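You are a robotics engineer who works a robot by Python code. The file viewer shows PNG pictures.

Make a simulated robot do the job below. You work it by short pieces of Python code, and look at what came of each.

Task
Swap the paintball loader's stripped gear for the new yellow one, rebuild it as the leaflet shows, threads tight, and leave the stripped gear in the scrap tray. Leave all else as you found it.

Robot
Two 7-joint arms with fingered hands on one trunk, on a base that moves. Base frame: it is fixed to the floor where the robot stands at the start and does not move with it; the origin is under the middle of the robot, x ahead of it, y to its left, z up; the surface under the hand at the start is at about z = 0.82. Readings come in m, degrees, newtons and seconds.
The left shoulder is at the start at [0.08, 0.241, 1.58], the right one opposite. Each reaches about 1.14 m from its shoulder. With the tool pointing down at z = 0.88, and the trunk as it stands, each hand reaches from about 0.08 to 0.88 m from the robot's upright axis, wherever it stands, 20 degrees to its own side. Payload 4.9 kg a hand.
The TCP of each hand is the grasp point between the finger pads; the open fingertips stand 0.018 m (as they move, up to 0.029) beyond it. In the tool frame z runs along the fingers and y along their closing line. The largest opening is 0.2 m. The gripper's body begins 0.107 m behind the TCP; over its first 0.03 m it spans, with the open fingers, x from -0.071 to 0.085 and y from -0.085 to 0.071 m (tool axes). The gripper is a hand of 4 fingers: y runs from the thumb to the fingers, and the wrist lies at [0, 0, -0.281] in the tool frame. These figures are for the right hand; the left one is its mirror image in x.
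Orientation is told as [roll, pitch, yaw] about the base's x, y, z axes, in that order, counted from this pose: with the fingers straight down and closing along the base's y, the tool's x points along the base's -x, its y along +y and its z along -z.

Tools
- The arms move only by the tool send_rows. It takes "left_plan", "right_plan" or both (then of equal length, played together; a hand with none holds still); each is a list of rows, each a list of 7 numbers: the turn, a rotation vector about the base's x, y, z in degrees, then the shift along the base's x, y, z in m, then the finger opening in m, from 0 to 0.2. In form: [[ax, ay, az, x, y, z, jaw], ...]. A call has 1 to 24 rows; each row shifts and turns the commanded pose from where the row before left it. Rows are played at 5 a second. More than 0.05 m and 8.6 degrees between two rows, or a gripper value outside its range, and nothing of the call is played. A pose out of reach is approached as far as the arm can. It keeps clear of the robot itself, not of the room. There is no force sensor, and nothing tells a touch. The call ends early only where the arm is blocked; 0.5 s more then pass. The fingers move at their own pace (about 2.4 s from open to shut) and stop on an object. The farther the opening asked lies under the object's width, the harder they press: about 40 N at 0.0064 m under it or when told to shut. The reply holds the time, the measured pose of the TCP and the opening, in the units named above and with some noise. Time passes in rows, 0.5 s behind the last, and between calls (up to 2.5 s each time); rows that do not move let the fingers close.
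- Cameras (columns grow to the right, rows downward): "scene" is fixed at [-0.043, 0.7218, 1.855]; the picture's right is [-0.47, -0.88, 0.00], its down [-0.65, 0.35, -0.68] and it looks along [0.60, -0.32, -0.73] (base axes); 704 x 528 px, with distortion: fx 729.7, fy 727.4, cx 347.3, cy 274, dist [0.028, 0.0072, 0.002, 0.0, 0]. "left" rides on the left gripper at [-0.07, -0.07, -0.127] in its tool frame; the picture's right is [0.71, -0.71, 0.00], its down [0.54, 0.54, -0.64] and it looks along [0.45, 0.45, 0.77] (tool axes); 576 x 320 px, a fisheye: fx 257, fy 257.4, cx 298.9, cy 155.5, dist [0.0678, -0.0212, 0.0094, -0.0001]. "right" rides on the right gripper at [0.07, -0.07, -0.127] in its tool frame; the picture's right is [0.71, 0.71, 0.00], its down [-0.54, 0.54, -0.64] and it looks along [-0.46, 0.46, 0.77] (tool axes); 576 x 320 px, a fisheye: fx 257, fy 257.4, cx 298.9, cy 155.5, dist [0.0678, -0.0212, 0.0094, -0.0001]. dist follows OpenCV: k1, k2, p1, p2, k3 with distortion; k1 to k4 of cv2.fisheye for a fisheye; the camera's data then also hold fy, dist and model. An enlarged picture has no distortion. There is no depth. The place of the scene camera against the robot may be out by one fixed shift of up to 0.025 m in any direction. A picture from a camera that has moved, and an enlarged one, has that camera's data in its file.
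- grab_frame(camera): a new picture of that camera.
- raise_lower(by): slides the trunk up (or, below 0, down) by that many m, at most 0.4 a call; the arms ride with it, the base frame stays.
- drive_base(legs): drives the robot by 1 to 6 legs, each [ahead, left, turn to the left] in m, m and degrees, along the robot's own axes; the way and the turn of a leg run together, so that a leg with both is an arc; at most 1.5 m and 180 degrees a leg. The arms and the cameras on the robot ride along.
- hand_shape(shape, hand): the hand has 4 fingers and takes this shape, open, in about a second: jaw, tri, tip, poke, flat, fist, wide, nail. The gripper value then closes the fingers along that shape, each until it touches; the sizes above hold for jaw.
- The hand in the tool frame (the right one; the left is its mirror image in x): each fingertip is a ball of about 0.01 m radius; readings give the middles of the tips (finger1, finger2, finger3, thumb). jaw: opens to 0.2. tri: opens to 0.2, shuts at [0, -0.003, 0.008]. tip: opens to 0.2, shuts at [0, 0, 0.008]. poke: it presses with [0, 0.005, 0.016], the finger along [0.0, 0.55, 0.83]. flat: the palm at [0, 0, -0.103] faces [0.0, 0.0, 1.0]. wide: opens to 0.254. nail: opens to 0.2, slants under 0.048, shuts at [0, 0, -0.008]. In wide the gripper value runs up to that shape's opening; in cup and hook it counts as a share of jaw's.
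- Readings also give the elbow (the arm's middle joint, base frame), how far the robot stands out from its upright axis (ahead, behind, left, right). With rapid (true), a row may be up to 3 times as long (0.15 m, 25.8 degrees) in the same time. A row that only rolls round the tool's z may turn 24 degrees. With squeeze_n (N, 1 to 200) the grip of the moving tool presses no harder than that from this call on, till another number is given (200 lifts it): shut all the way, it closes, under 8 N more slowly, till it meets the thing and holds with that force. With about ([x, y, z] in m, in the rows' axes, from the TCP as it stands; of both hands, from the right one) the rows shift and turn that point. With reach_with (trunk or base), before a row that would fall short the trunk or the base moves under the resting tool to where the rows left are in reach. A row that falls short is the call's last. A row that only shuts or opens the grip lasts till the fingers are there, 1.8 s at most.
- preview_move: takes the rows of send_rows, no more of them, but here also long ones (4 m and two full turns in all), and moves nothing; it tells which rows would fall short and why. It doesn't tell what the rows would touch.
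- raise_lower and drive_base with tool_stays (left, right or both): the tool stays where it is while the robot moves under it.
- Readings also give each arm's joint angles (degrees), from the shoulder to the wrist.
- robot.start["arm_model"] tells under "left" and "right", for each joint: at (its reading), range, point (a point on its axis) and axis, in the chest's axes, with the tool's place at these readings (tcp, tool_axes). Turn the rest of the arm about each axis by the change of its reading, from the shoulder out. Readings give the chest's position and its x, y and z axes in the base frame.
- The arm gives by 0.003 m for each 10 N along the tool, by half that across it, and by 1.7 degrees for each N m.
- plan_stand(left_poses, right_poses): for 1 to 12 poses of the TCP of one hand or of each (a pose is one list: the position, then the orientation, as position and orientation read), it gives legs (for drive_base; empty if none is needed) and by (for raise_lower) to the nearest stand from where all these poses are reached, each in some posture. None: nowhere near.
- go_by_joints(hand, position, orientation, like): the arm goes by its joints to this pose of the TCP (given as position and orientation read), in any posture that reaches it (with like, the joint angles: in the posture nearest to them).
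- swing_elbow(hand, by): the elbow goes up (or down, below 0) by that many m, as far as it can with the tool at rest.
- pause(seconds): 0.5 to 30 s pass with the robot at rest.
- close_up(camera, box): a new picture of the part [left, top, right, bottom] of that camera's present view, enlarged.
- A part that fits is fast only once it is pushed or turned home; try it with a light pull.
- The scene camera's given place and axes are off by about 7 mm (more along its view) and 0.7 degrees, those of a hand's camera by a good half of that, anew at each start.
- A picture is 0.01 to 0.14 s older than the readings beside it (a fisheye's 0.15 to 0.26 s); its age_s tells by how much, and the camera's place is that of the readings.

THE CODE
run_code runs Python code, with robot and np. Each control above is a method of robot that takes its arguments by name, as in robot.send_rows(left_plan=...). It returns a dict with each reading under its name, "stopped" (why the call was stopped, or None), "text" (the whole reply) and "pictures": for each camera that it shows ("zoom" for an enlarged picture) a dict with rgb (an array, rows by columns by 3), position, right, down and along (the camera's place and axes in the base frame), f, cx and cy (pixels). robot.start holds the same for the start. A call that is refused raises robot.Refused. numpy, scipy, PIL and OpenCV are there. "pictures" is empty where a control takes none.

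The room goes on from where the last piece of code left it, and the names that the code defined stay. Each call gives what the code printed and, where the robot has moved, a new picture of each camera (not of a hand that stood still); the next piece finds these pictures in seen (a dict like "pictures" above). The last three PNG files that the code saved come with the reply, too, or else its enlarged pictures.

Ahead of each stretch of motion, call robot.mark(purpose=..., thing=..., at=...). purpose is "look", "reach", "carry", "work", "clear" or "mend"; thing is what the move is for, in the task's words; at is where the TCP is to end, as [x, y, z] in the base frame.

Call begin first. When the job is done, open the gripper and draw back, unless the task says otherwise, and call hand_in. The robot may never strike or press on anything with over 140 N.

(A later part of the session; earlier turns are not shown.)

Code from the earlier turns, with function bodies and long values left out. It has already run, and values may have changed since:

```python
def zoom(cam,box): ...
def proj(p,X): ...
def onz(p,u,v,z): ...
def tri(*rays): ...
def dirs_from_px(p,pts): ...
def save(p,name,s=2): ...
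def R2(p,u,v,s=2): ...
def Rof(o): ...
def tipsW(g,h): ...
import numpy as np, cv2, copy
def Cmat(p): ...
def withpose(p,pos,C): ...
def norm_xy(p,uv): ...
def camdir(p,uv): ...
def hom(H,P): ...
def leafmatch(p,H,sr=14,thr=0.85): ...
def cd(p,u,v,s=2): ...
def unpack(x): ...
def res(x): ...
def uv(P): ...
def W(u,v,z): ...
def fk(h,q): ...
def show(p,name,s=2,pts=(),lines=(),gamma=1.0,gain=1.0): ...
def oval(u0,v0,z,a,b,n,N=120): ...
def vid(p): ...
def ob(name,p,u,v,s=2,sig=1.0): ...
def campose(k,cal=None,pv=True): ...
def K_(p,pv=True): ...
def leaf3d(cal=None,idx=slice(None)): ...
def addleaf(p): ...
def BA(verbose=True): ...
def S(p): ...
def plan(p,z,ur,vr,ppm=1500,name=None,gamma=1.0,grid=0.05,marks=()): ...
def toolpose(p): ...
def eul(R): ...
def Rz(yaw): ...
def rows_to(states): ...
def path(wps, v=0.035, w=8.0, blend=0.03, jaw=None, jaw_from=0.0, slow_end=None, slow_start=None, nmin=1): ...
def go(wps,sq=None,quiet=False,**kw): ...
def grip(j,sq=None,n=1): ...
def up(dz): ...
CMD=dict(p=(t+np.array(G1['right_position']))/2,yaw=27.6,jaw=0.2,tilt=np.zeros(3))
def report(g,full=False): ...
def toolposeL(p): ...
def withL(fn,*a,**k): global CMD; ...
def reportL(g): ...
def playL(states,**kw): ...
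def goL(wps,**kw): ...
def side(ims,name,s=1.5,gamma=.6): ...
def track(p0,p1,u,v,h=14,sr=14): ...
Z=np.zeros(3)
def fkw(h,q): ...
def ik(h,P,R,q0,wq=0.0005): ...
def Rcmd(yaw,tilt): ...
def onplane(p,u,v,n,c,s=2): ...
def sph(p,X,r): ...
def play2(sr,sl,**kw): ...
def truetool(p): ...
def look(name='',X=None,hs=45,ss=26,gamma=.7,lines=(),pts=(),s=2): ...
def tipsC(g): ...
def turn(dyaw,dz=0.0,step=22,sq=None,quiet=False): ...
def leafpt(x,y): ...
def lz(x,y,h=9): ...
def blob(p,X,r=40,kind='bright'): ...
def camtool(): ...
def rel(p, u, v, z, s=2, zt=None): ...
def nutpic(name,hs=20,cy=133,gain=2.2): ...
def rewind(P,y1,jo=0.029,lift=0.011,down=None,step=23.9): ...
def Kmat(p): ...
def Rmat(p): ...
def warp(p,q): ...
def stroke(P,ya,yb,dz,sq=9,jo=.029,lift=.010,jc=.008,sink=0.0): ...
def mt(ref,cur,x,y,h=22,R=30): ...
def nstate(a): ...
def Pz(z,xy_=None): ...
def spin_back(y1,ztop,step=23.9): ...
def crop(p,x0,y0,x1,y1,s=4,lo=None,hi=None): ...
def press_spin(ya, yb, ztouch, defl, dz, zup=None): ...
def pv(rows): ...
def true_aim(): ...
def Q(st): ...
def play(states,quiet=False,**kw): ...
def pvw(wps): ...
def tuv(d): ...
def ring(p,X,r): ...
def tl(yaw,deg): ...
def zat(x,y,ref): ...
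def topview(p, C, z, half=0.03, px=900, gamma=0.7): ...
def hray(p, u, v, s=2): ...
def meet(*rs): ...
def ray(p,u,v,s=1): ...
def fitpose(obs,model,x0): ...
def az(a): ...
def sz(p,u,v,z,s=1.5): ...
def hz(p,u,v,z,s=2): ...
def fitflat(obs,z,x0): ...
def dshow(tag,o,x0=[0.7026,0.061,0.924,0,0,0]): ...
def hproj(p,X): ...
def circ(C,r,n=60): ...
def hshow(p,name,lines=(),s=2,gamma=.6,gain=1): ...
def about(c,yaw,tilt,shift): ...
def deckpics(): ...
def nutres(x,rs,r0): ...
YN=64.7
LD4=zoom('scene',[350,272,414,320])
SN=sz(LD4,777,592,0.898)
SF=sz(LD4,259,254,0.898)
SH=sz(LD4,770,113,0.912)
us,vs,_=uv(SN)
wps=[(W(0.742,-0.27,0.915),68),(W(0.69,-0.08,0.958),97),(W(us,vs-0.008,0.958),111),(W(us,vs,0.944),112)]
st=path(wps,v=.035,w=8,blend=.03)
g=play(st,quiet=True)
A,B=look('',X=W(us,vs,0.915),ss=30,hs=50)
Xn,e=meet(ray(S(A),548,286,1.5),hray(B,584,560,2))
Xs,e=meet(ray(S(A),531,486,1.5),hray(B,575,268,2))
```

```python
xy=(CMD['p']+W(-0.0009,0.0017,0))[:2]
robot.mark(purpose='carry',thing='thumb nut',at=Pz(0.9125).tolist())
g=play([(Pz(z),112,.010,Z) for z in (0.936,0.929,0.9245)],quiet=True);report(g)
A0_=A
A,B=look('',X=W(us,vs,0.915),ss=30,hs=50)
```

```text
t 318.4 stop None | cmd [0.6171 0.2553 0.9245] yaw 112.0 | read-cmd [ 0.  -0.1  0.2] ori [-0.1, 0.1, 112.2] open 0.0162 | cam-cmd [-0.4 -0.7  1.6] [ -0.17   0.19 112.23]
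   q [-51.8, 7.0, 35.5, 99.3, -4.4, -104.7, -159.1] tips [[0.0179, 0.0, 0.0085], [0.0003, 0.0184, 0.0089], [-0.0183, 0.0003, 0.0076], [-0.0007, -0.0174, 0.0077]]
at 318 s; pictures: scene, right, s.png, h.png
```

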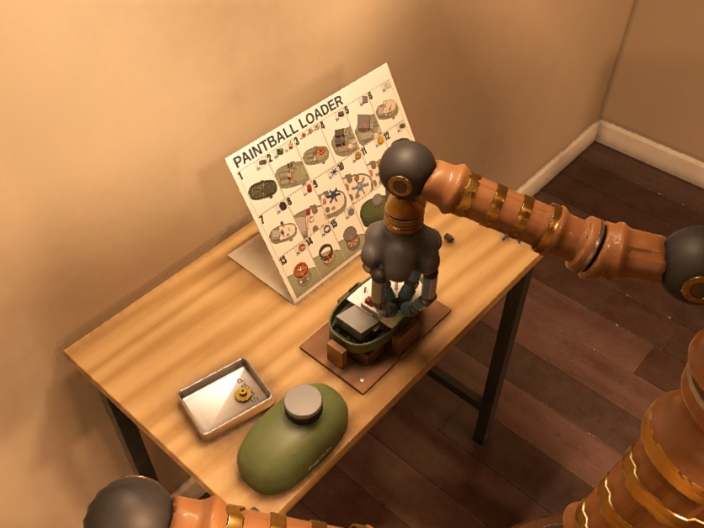

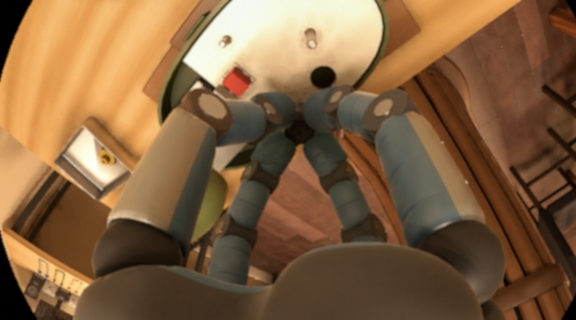

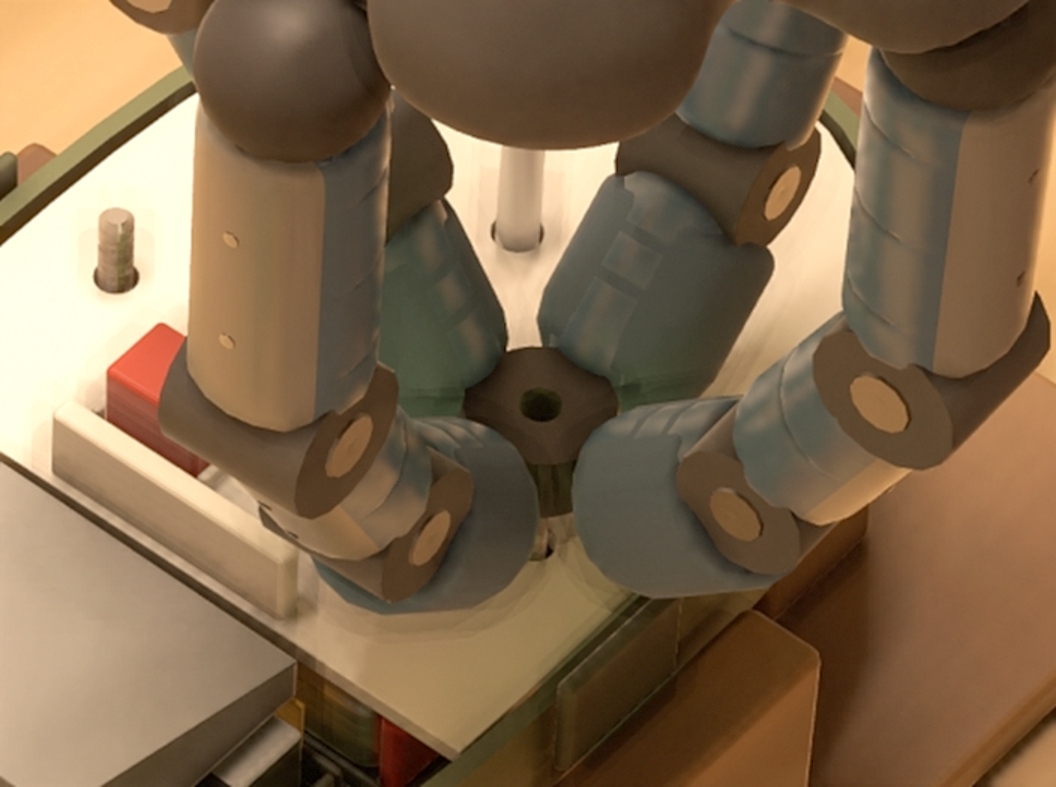

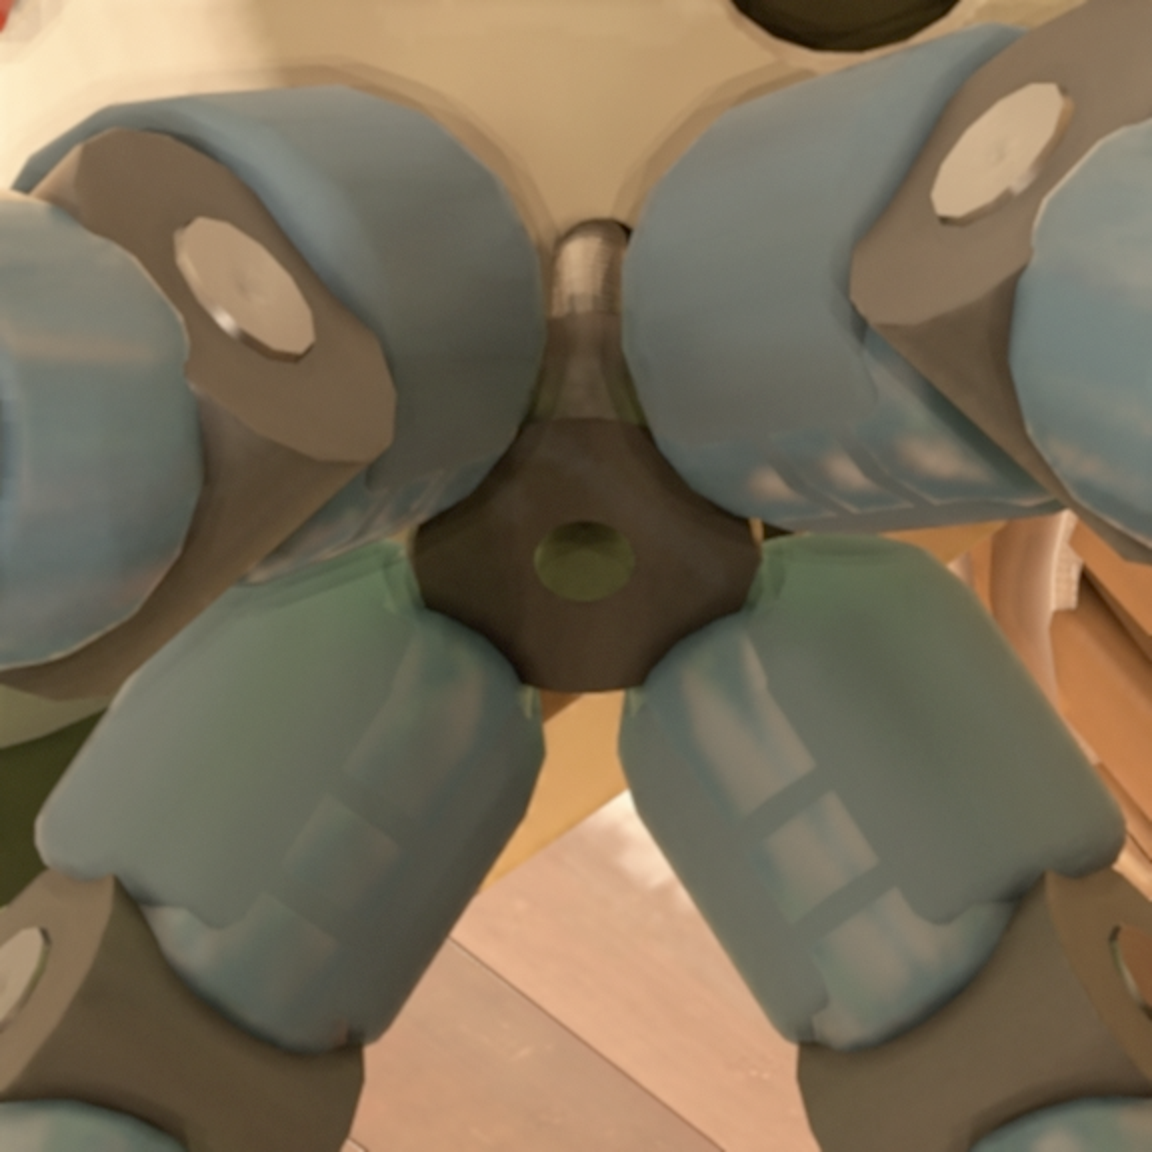

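```python
Xn2,e=meet(ray(S(A),541,405,1.5),hray(B,584,561,2));print('nut',uv(Xn2),e,'stud-nut',tuv(Xs-Xn2))
for z in (0.916,0.917): print(z,'scene',tuv(sz(A,531,486,Xs[2])-sz(A,541,405,z)))
print('hole edge now',uv(hz(B,598,218,0.8857)))
keepz=CMD['p'].copy();CMD['p']=W(us,vs,0.944);print('hole edge before',uv(hz(B,587,140,0.8857)));CMD['p']=keepz
```

```text
nut [0.667  0.032  0.9162] 0.5062283566630986 stud-nut [ 0.55   -0.2287]
0.916 scene [0.5999 0.0564]
0.917 scene [ 1.1134 -0.6501]
hole edge now [0.6709 0.028  0.8857]
hole edge before [0.6691 0.0298 0.8857]
at 318 s; pictures: none, as the robot has not moved
```

```python
A,B=look('',X=W(us,vs,0.915),ss=30,hs=50)
Bw=zoom('right',[215,15,355,155]);hshow(Bw,'hw.png',gamma=.8,lines=[circ(SH,.0015,20),circ(SF,.0015,20),circ([SN[0],SN[1],0.8857],.0025,30)])
print(B.get('age_s'),A.get('age_s'))
```

```text
0.199 0.028
at 318 s; pictures: s.png, h.png, hw.png
```

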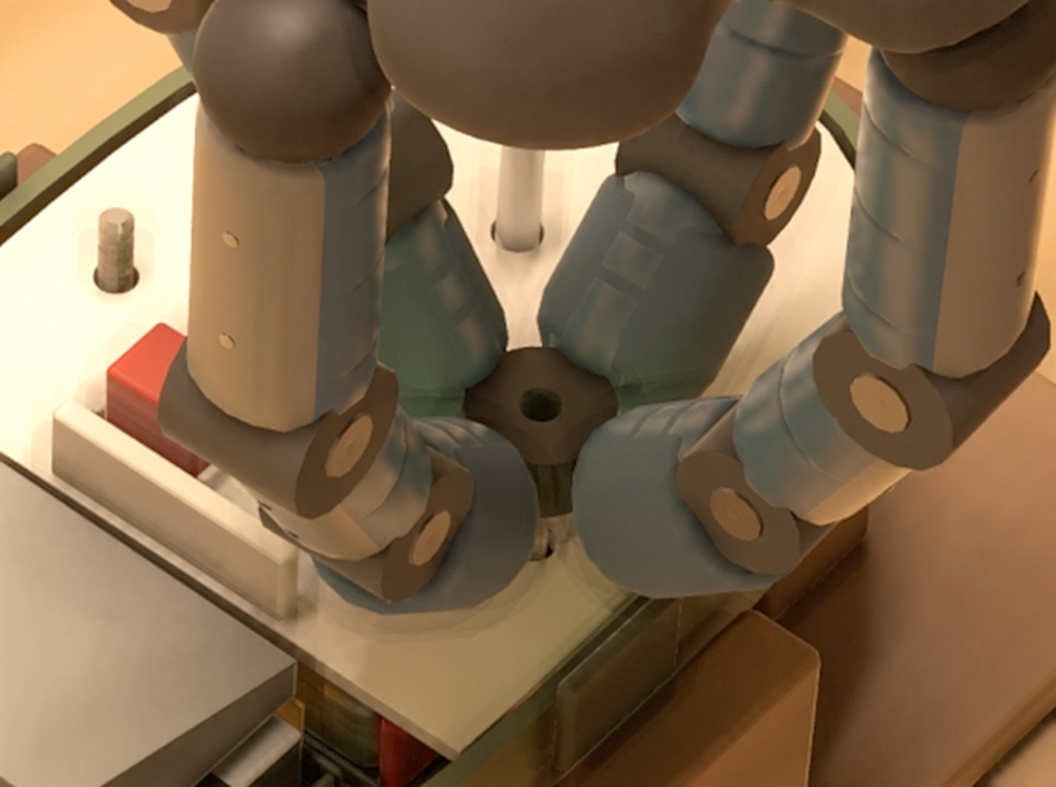

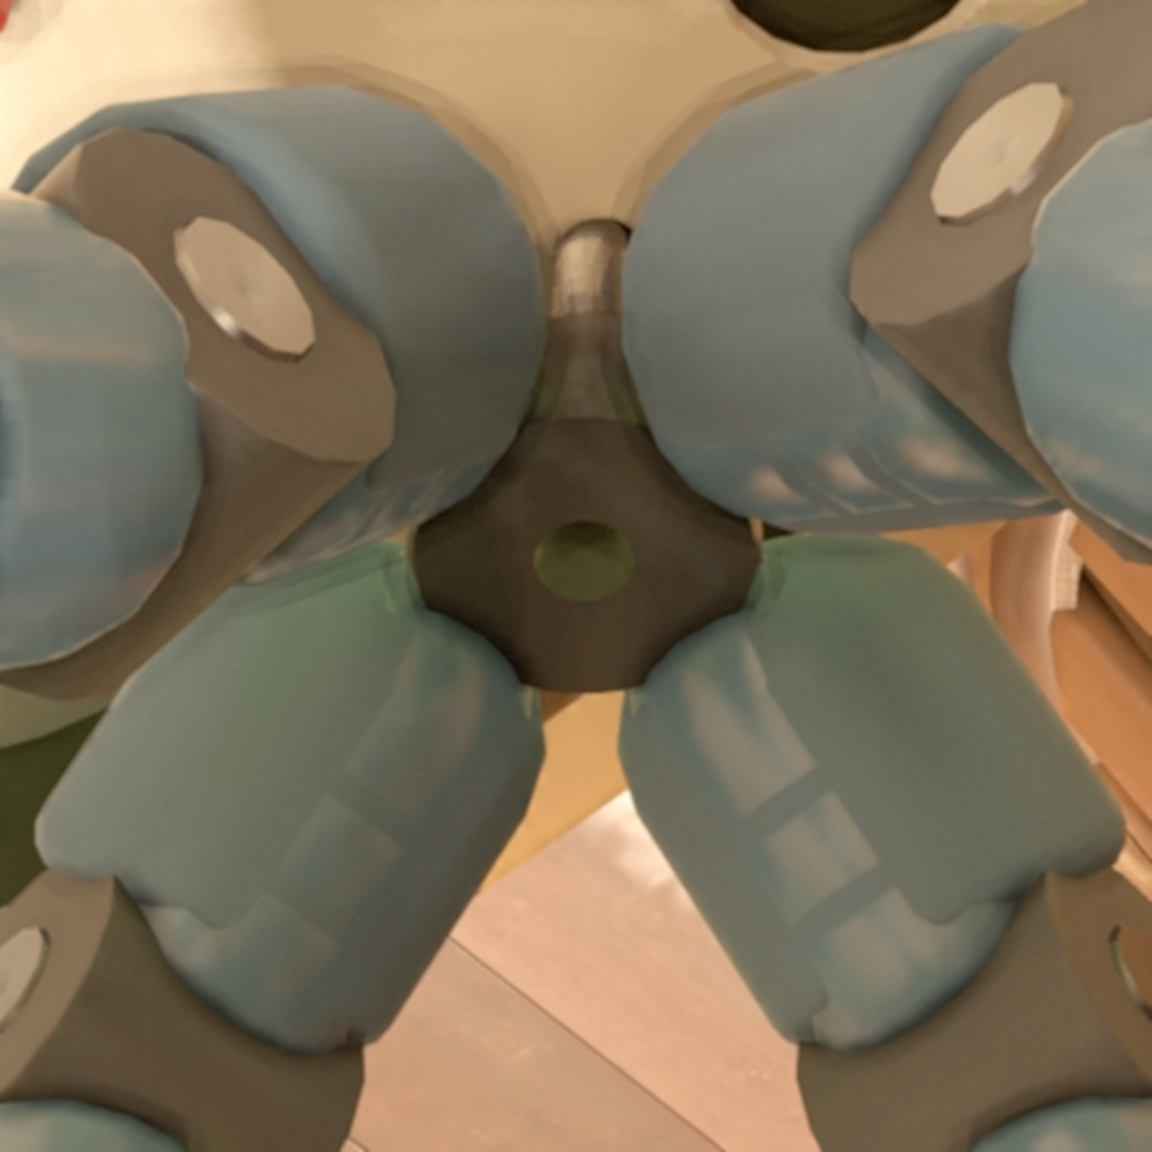

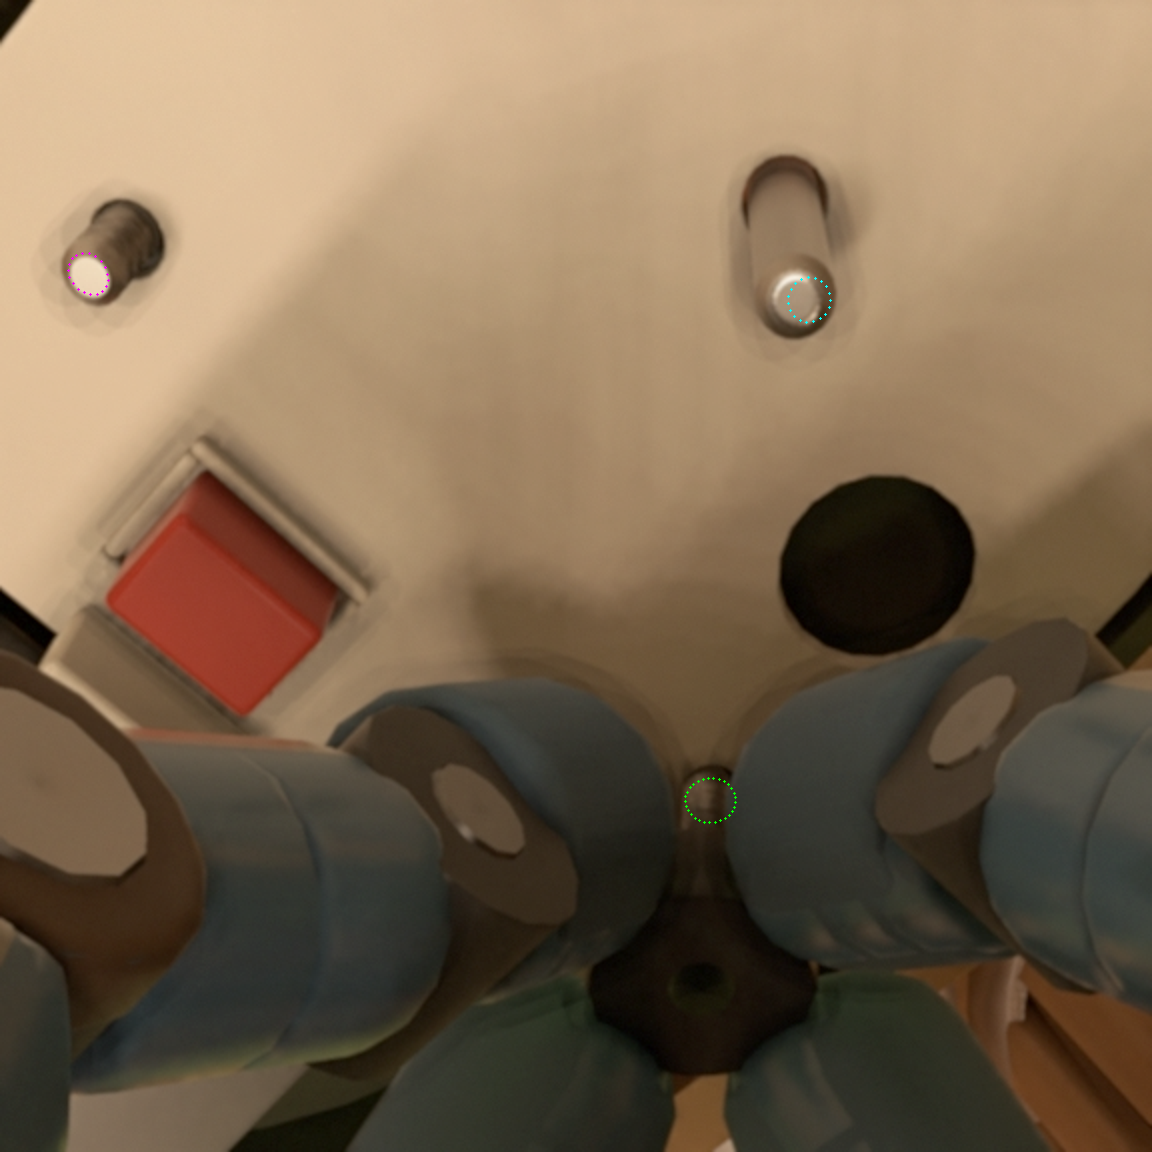

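```python
xy=(CMD['p']+W(0.0015,-0.0016,0))[:2]
g=play([(Pz(0.9235),112,.010,Z),(Pz(0.9222),112,.010,Z)],quiet=True);report(g)
A,B=look('',X=W(us,vs,0.915),ss=30,hs=50)
```

```text
t 319.1 stop None | cmd [0.6191 0.2543 0.9222] yaw 112.0 | read-cmd [-0.5 -0.4  0. ] ori [-0.2, 0.1, 112.2] open 0.0162 | cam-cmd [-0.   0.9  1.9] [ -0.15   0.16 112.17]
   q [-55.0, 7.5, 39.5, 99.1, -5.1, -104.5, -160.1] tips [[0.0179, 0.0, 0.0085], [0.0003, 0.0184, 0.0089], [-0.0183, 0.0003, 0.0076], [-0.0007, -0.0174, 0.0077]]
at 319 s; pictures: scene, s.png, h.png
```

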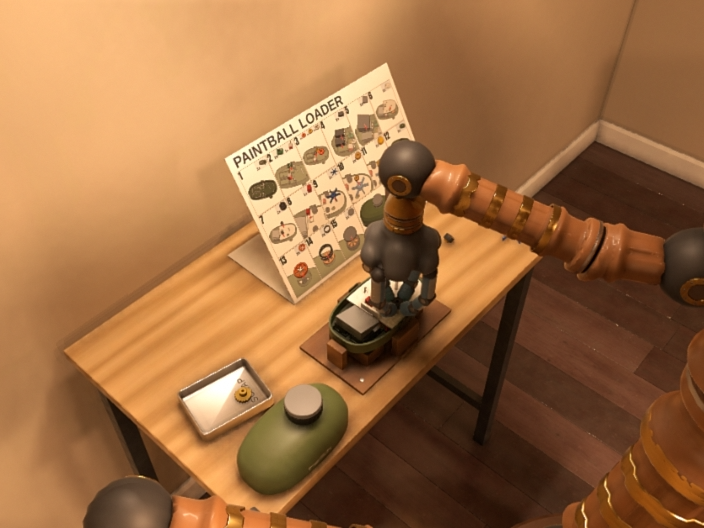

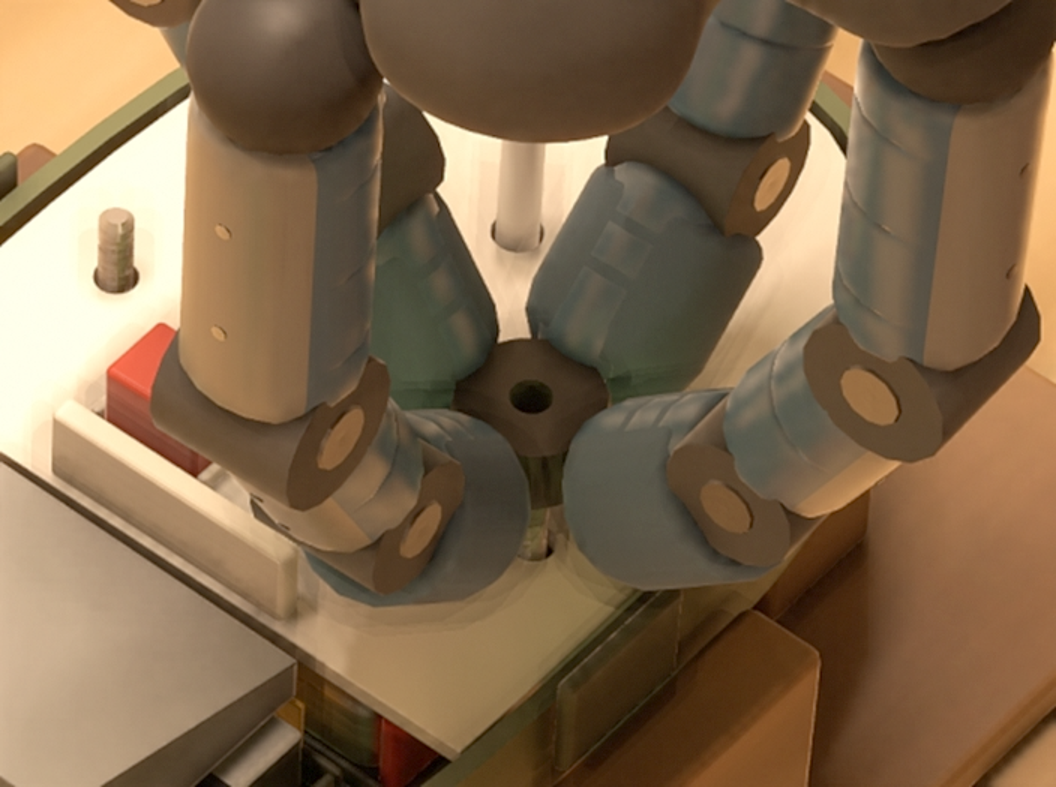

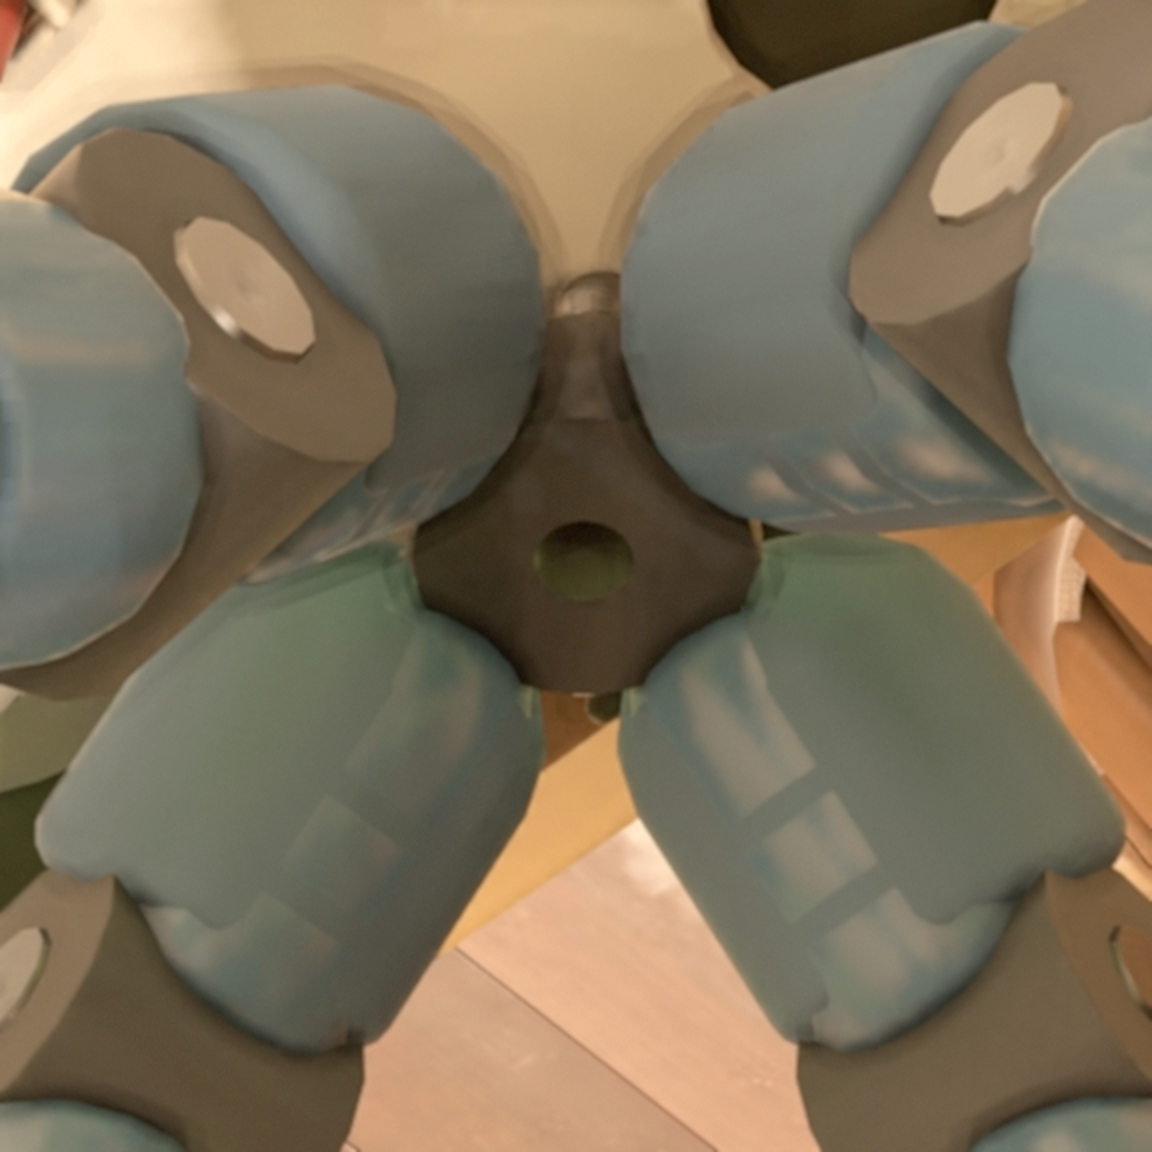

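```python
def offs(zn,sn,hn,he,St=None,zedge=0.8857):
    St=SN if St is None else St
    dz=zn-(CMD['p'][2]-0.008)
    s_=tuv(St-sz(A,*sn,zn))
    e=hz(B,*he,zedge-dz)+W(-0.0017,0.0026,0)
    h_=tuv(e-hz(B,*hn,zn-dz));return s_,h_
for zn in (0.913,0.914,0.915,0.916): print(zn,offs(zn,(531,396),(584,561),(598,270)))
```

```text
0.913 (array([-2.2447,  1.5482]), array([ 0.3437, -0.4263]))
0.914 (array([-1.7291,  0.8413]), array([-0.0768, -0.0498]))
0.915 (array([-1.2135,  0.1344]), array([-0.4973,  0.3266]))
0.916 (array([-0.6979, -0.5725]), array([-0.9178,  0.7031]))
at 319 s; pictures: none, as the robot has not moved
```

```python
xy=(CMD['p']+W(-0.0006,0.0002,0))[:2]
g=play([(Pz(z),112,.010,Z) for z in (0.9215,0.920,0.9185,0.917)],quiet=True);report(g)
A,B=look('',X=W(us,vs,0.915),ss=30,hs=50)
```

```text
t 320.1 stop None | cmd [0.6185 0.2543 0.917 ] yaw 112.0 | read-cmd [-1.7  0.8  0.5] ori [-0.1, 0.1, 112.2] open 0.0165 | cam-cmd [-1.4  1.   1.8] [ -0.16   0.1  112.12]
   q [-54.9, 7.3, 39.4, 98.4, -5.0, -103.8, -160.0] tips [[0.0179, -0.0001, 0.0073], [0.0003, 0.0184, 0.0089], [-0.0183, 0.0003, 0.0076], [-0.0007, -0.0174, 0.0077]]
at 320 s; pictures: scene, right, s.png, h.png
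```

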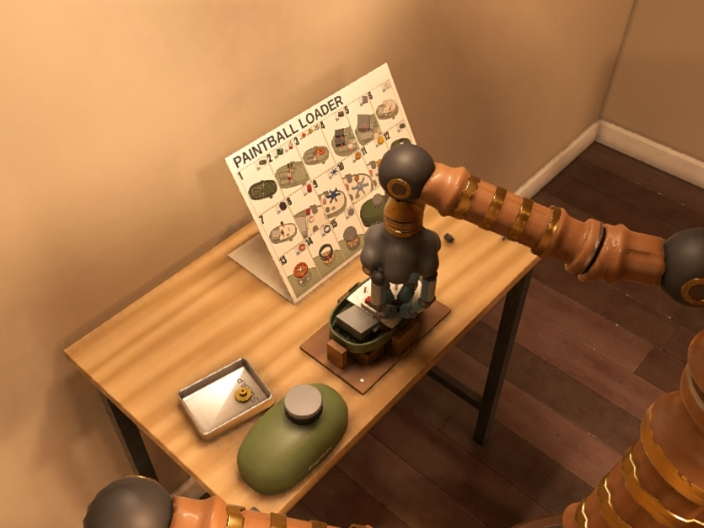

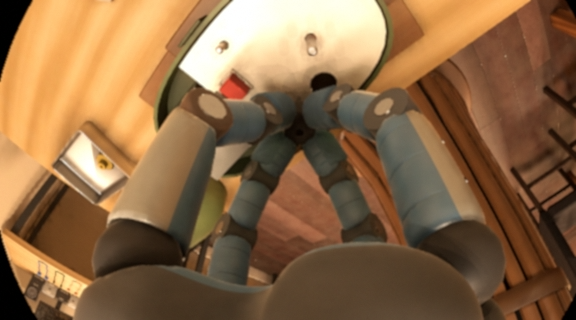

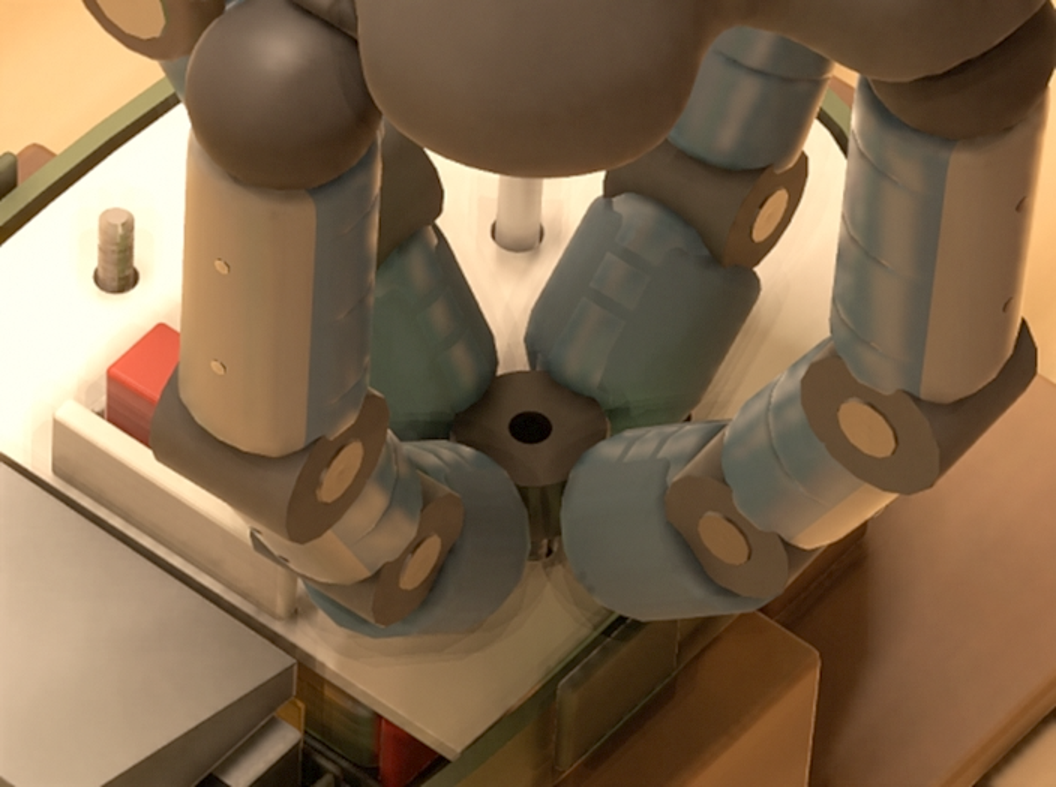

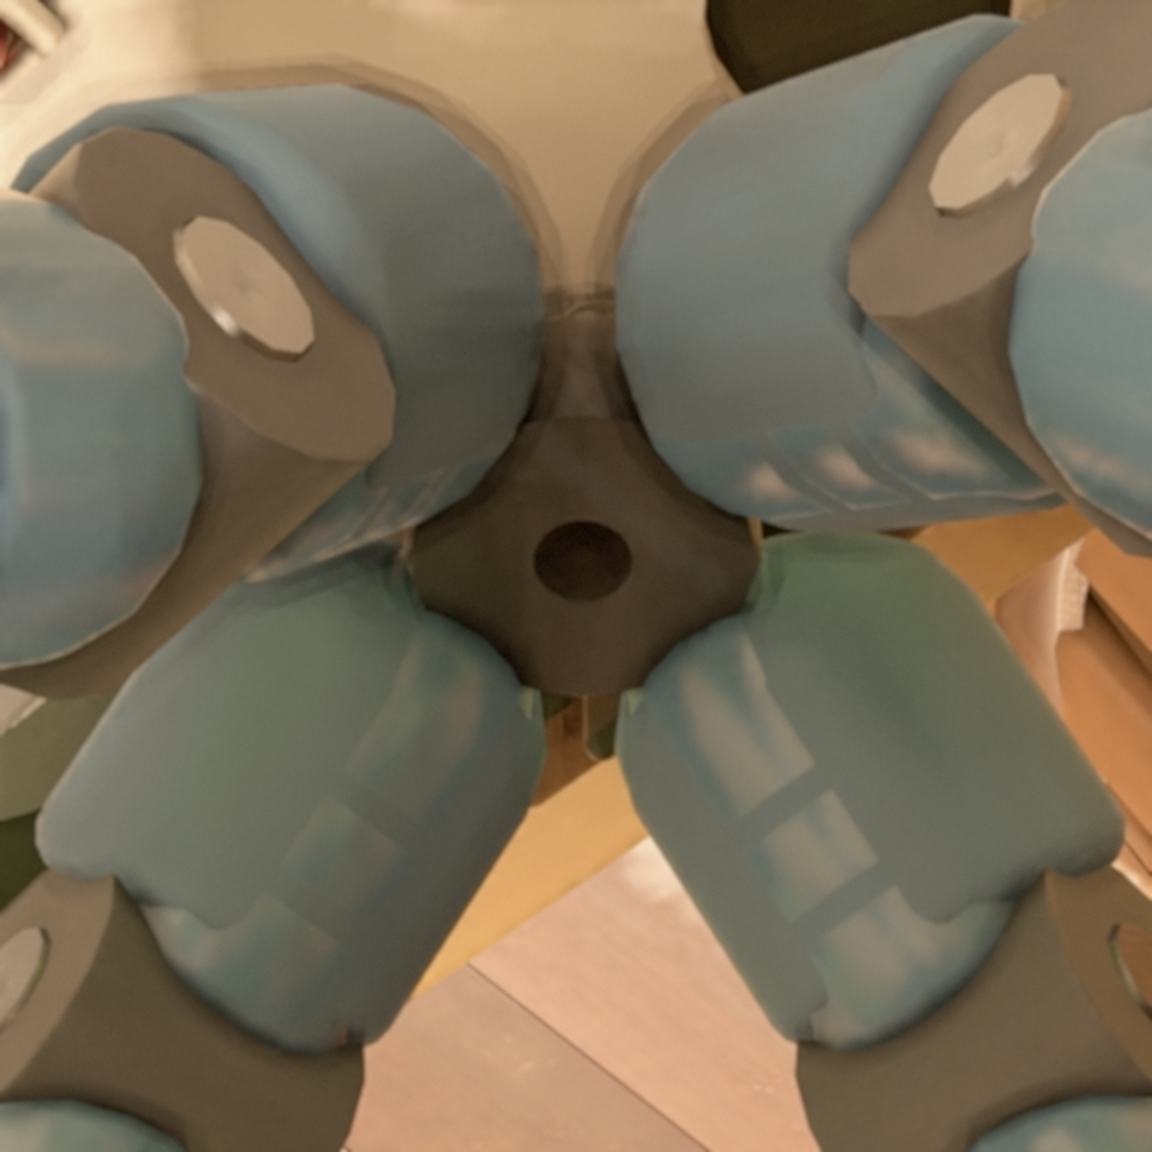

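```python
xy=np.array([0.6190,0.2540])
g=play([(Pz(z),112,.010,Z) for z in (0.915,0.913,0.9112)],quiet=True);report(g)
A,B=look('',X=W(us,vs,0.915),ss=30,hs=50);B0=nutpic('n.png')
```

```text
t 320.9 stop None | cmd [0.619  0.254  0.9112] yaw 112.0 | read-cmd [-2.2  0.2 -0.1] ori [-0.1, 0.1, 112.2] open 0.0162 | cam-cmd [-0.1  1.5  2.4] [ -0.04   0.11 112.25]
   q [-54.8, 7.2, 39.3, 97.7, -4.8, -103.1, -159.9] tips [[0.0171, -0.0002, 0.0081], [-0.001, 0.0182, 0.0074], [-0.0183, 0.0003, 0.0076], [-0.0007, -0.0174, 0.0077]]
at 321 s; pictures: scene, right, s.png, h.png, n.png
```

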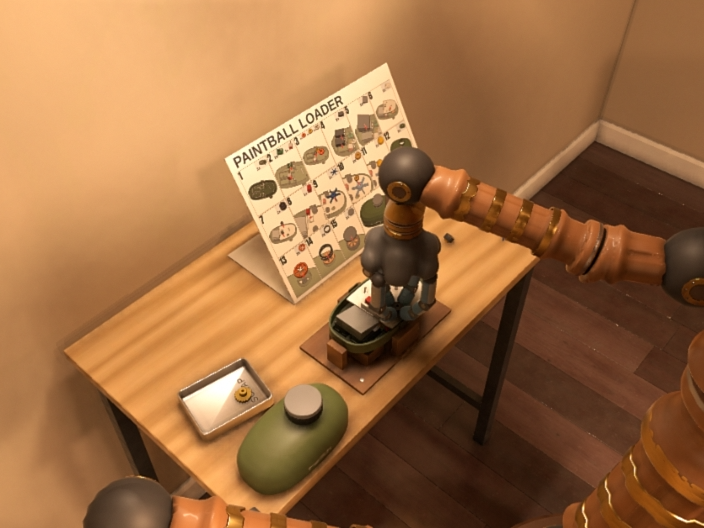

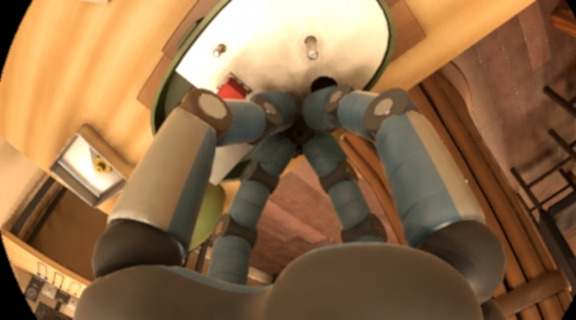

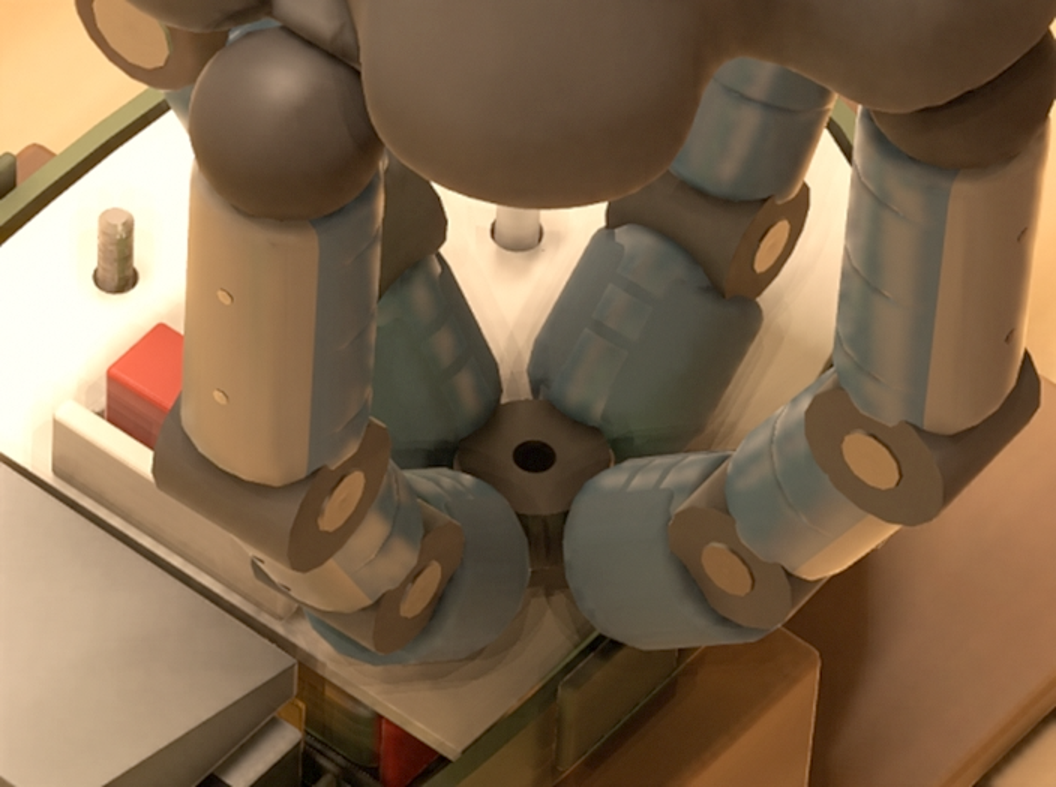

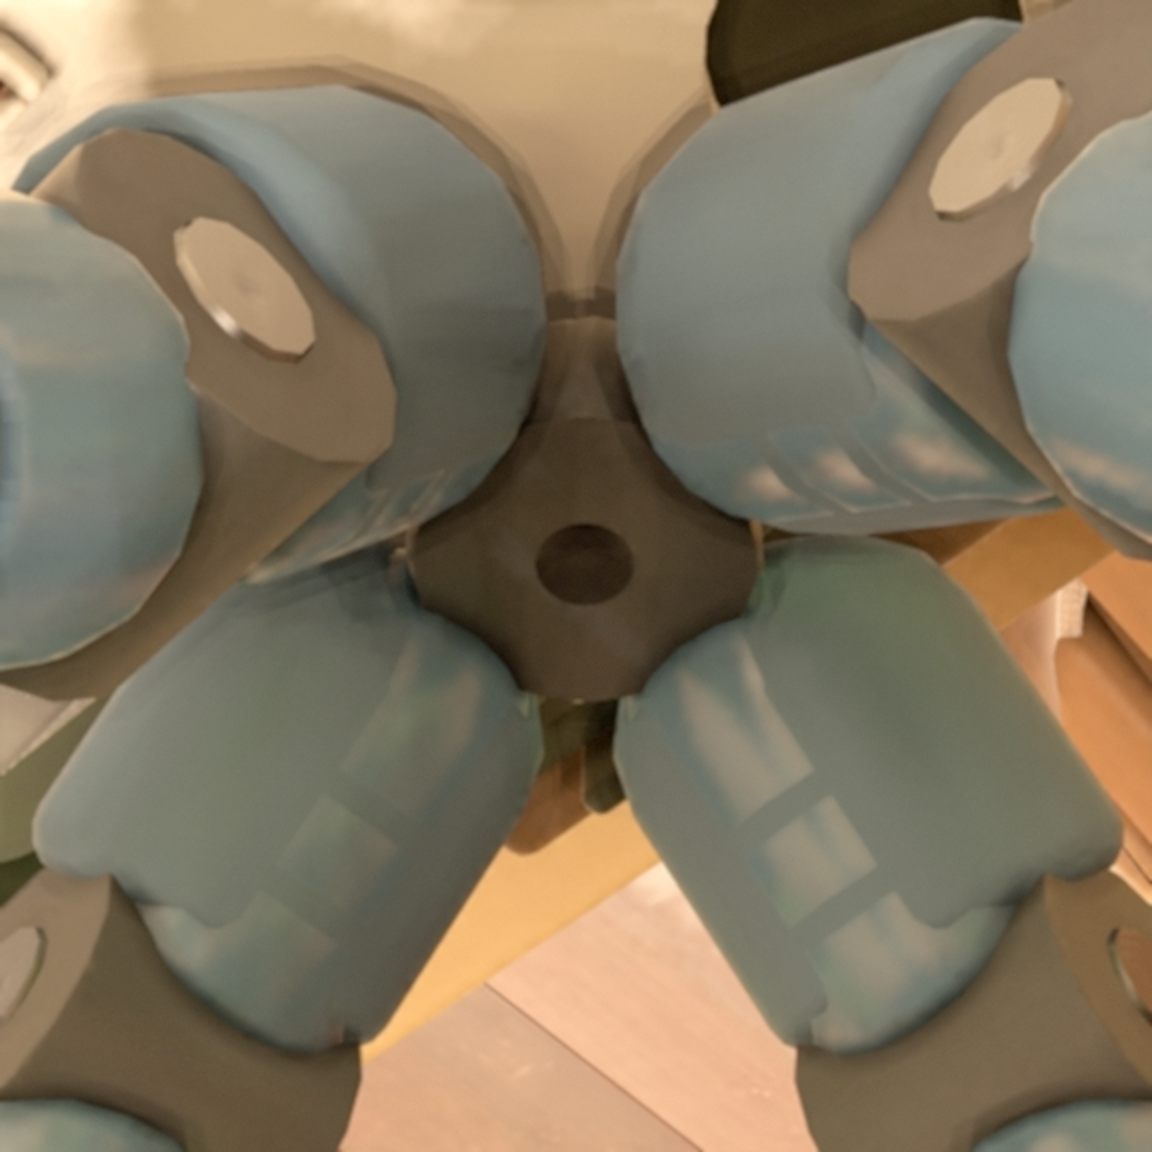

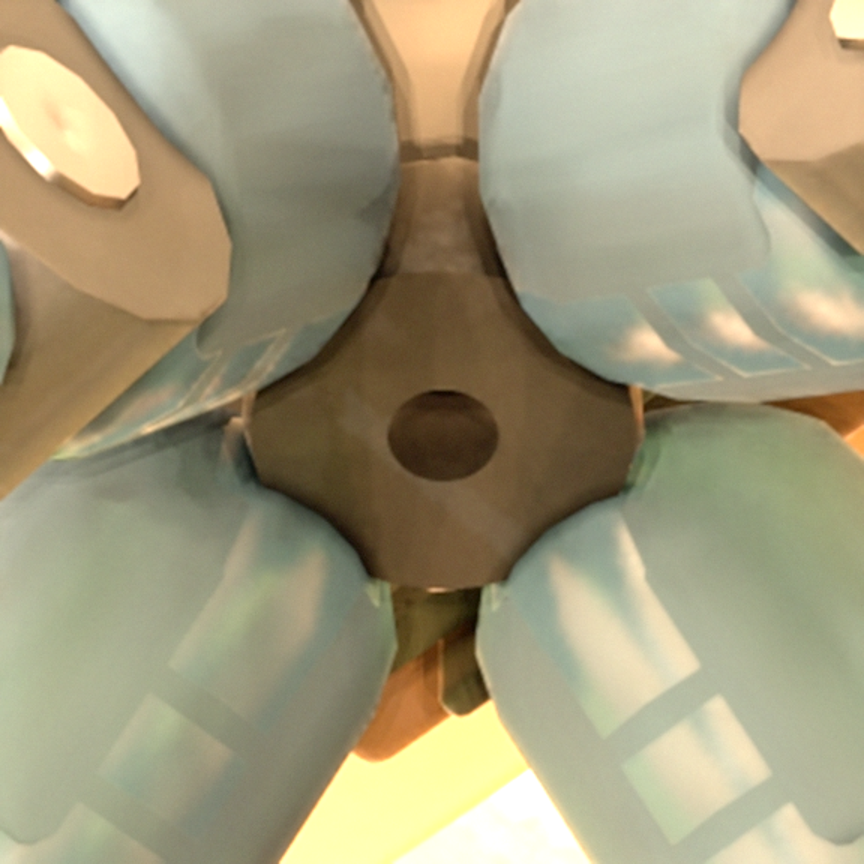

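```python
def nutz(A,px,St,s=1.5):
    o,d=ray(S(A),*px,s);t=((St[:2]-o[:2])@d[:2])/(d[:2]@d[:2]);X=o+t*d;return round(X[2],4),np.round(tuv(X-St),1)
print('before',nutz(A,(534,456),SN))
robot.mark(purpose='work',thing='thumb nut',at=Pz(0.9102).tolist())
g=turn(-348,dz=-0.0010,step=22,sq=6,quiet=True);report(g)
A,B=look('',X=W(us,vs,0.915),ss=30,hs=50);B0=nutpic('n.png')
```

```text
before (np.float64(0.9042), array([-0., -0.]))
t 324.6 stop None | cmd [0.619  0.254  0.9102] yaw -236.0 | read-cmd [-3.4  2.7  1.2] ori [0.0, -0.2, 124.4] open 0.0162 | cam-cmd [-2.7  3.7  1.3] [  0.03  -0.14 124.35]
   q [-84.1, 38.6, 99.7, 97.7, -37.5, -90.0, 155.1] tips [[0.0203, -0.0001, 0.0099], [-0.0033, 0.0158, 0.0066], [-0.0149, 0.002, 0.0061], [-0.0007, -0.0174, 0.0077]]
at 325 s; pictures: scene, right, s.png, h.png, n.png
```

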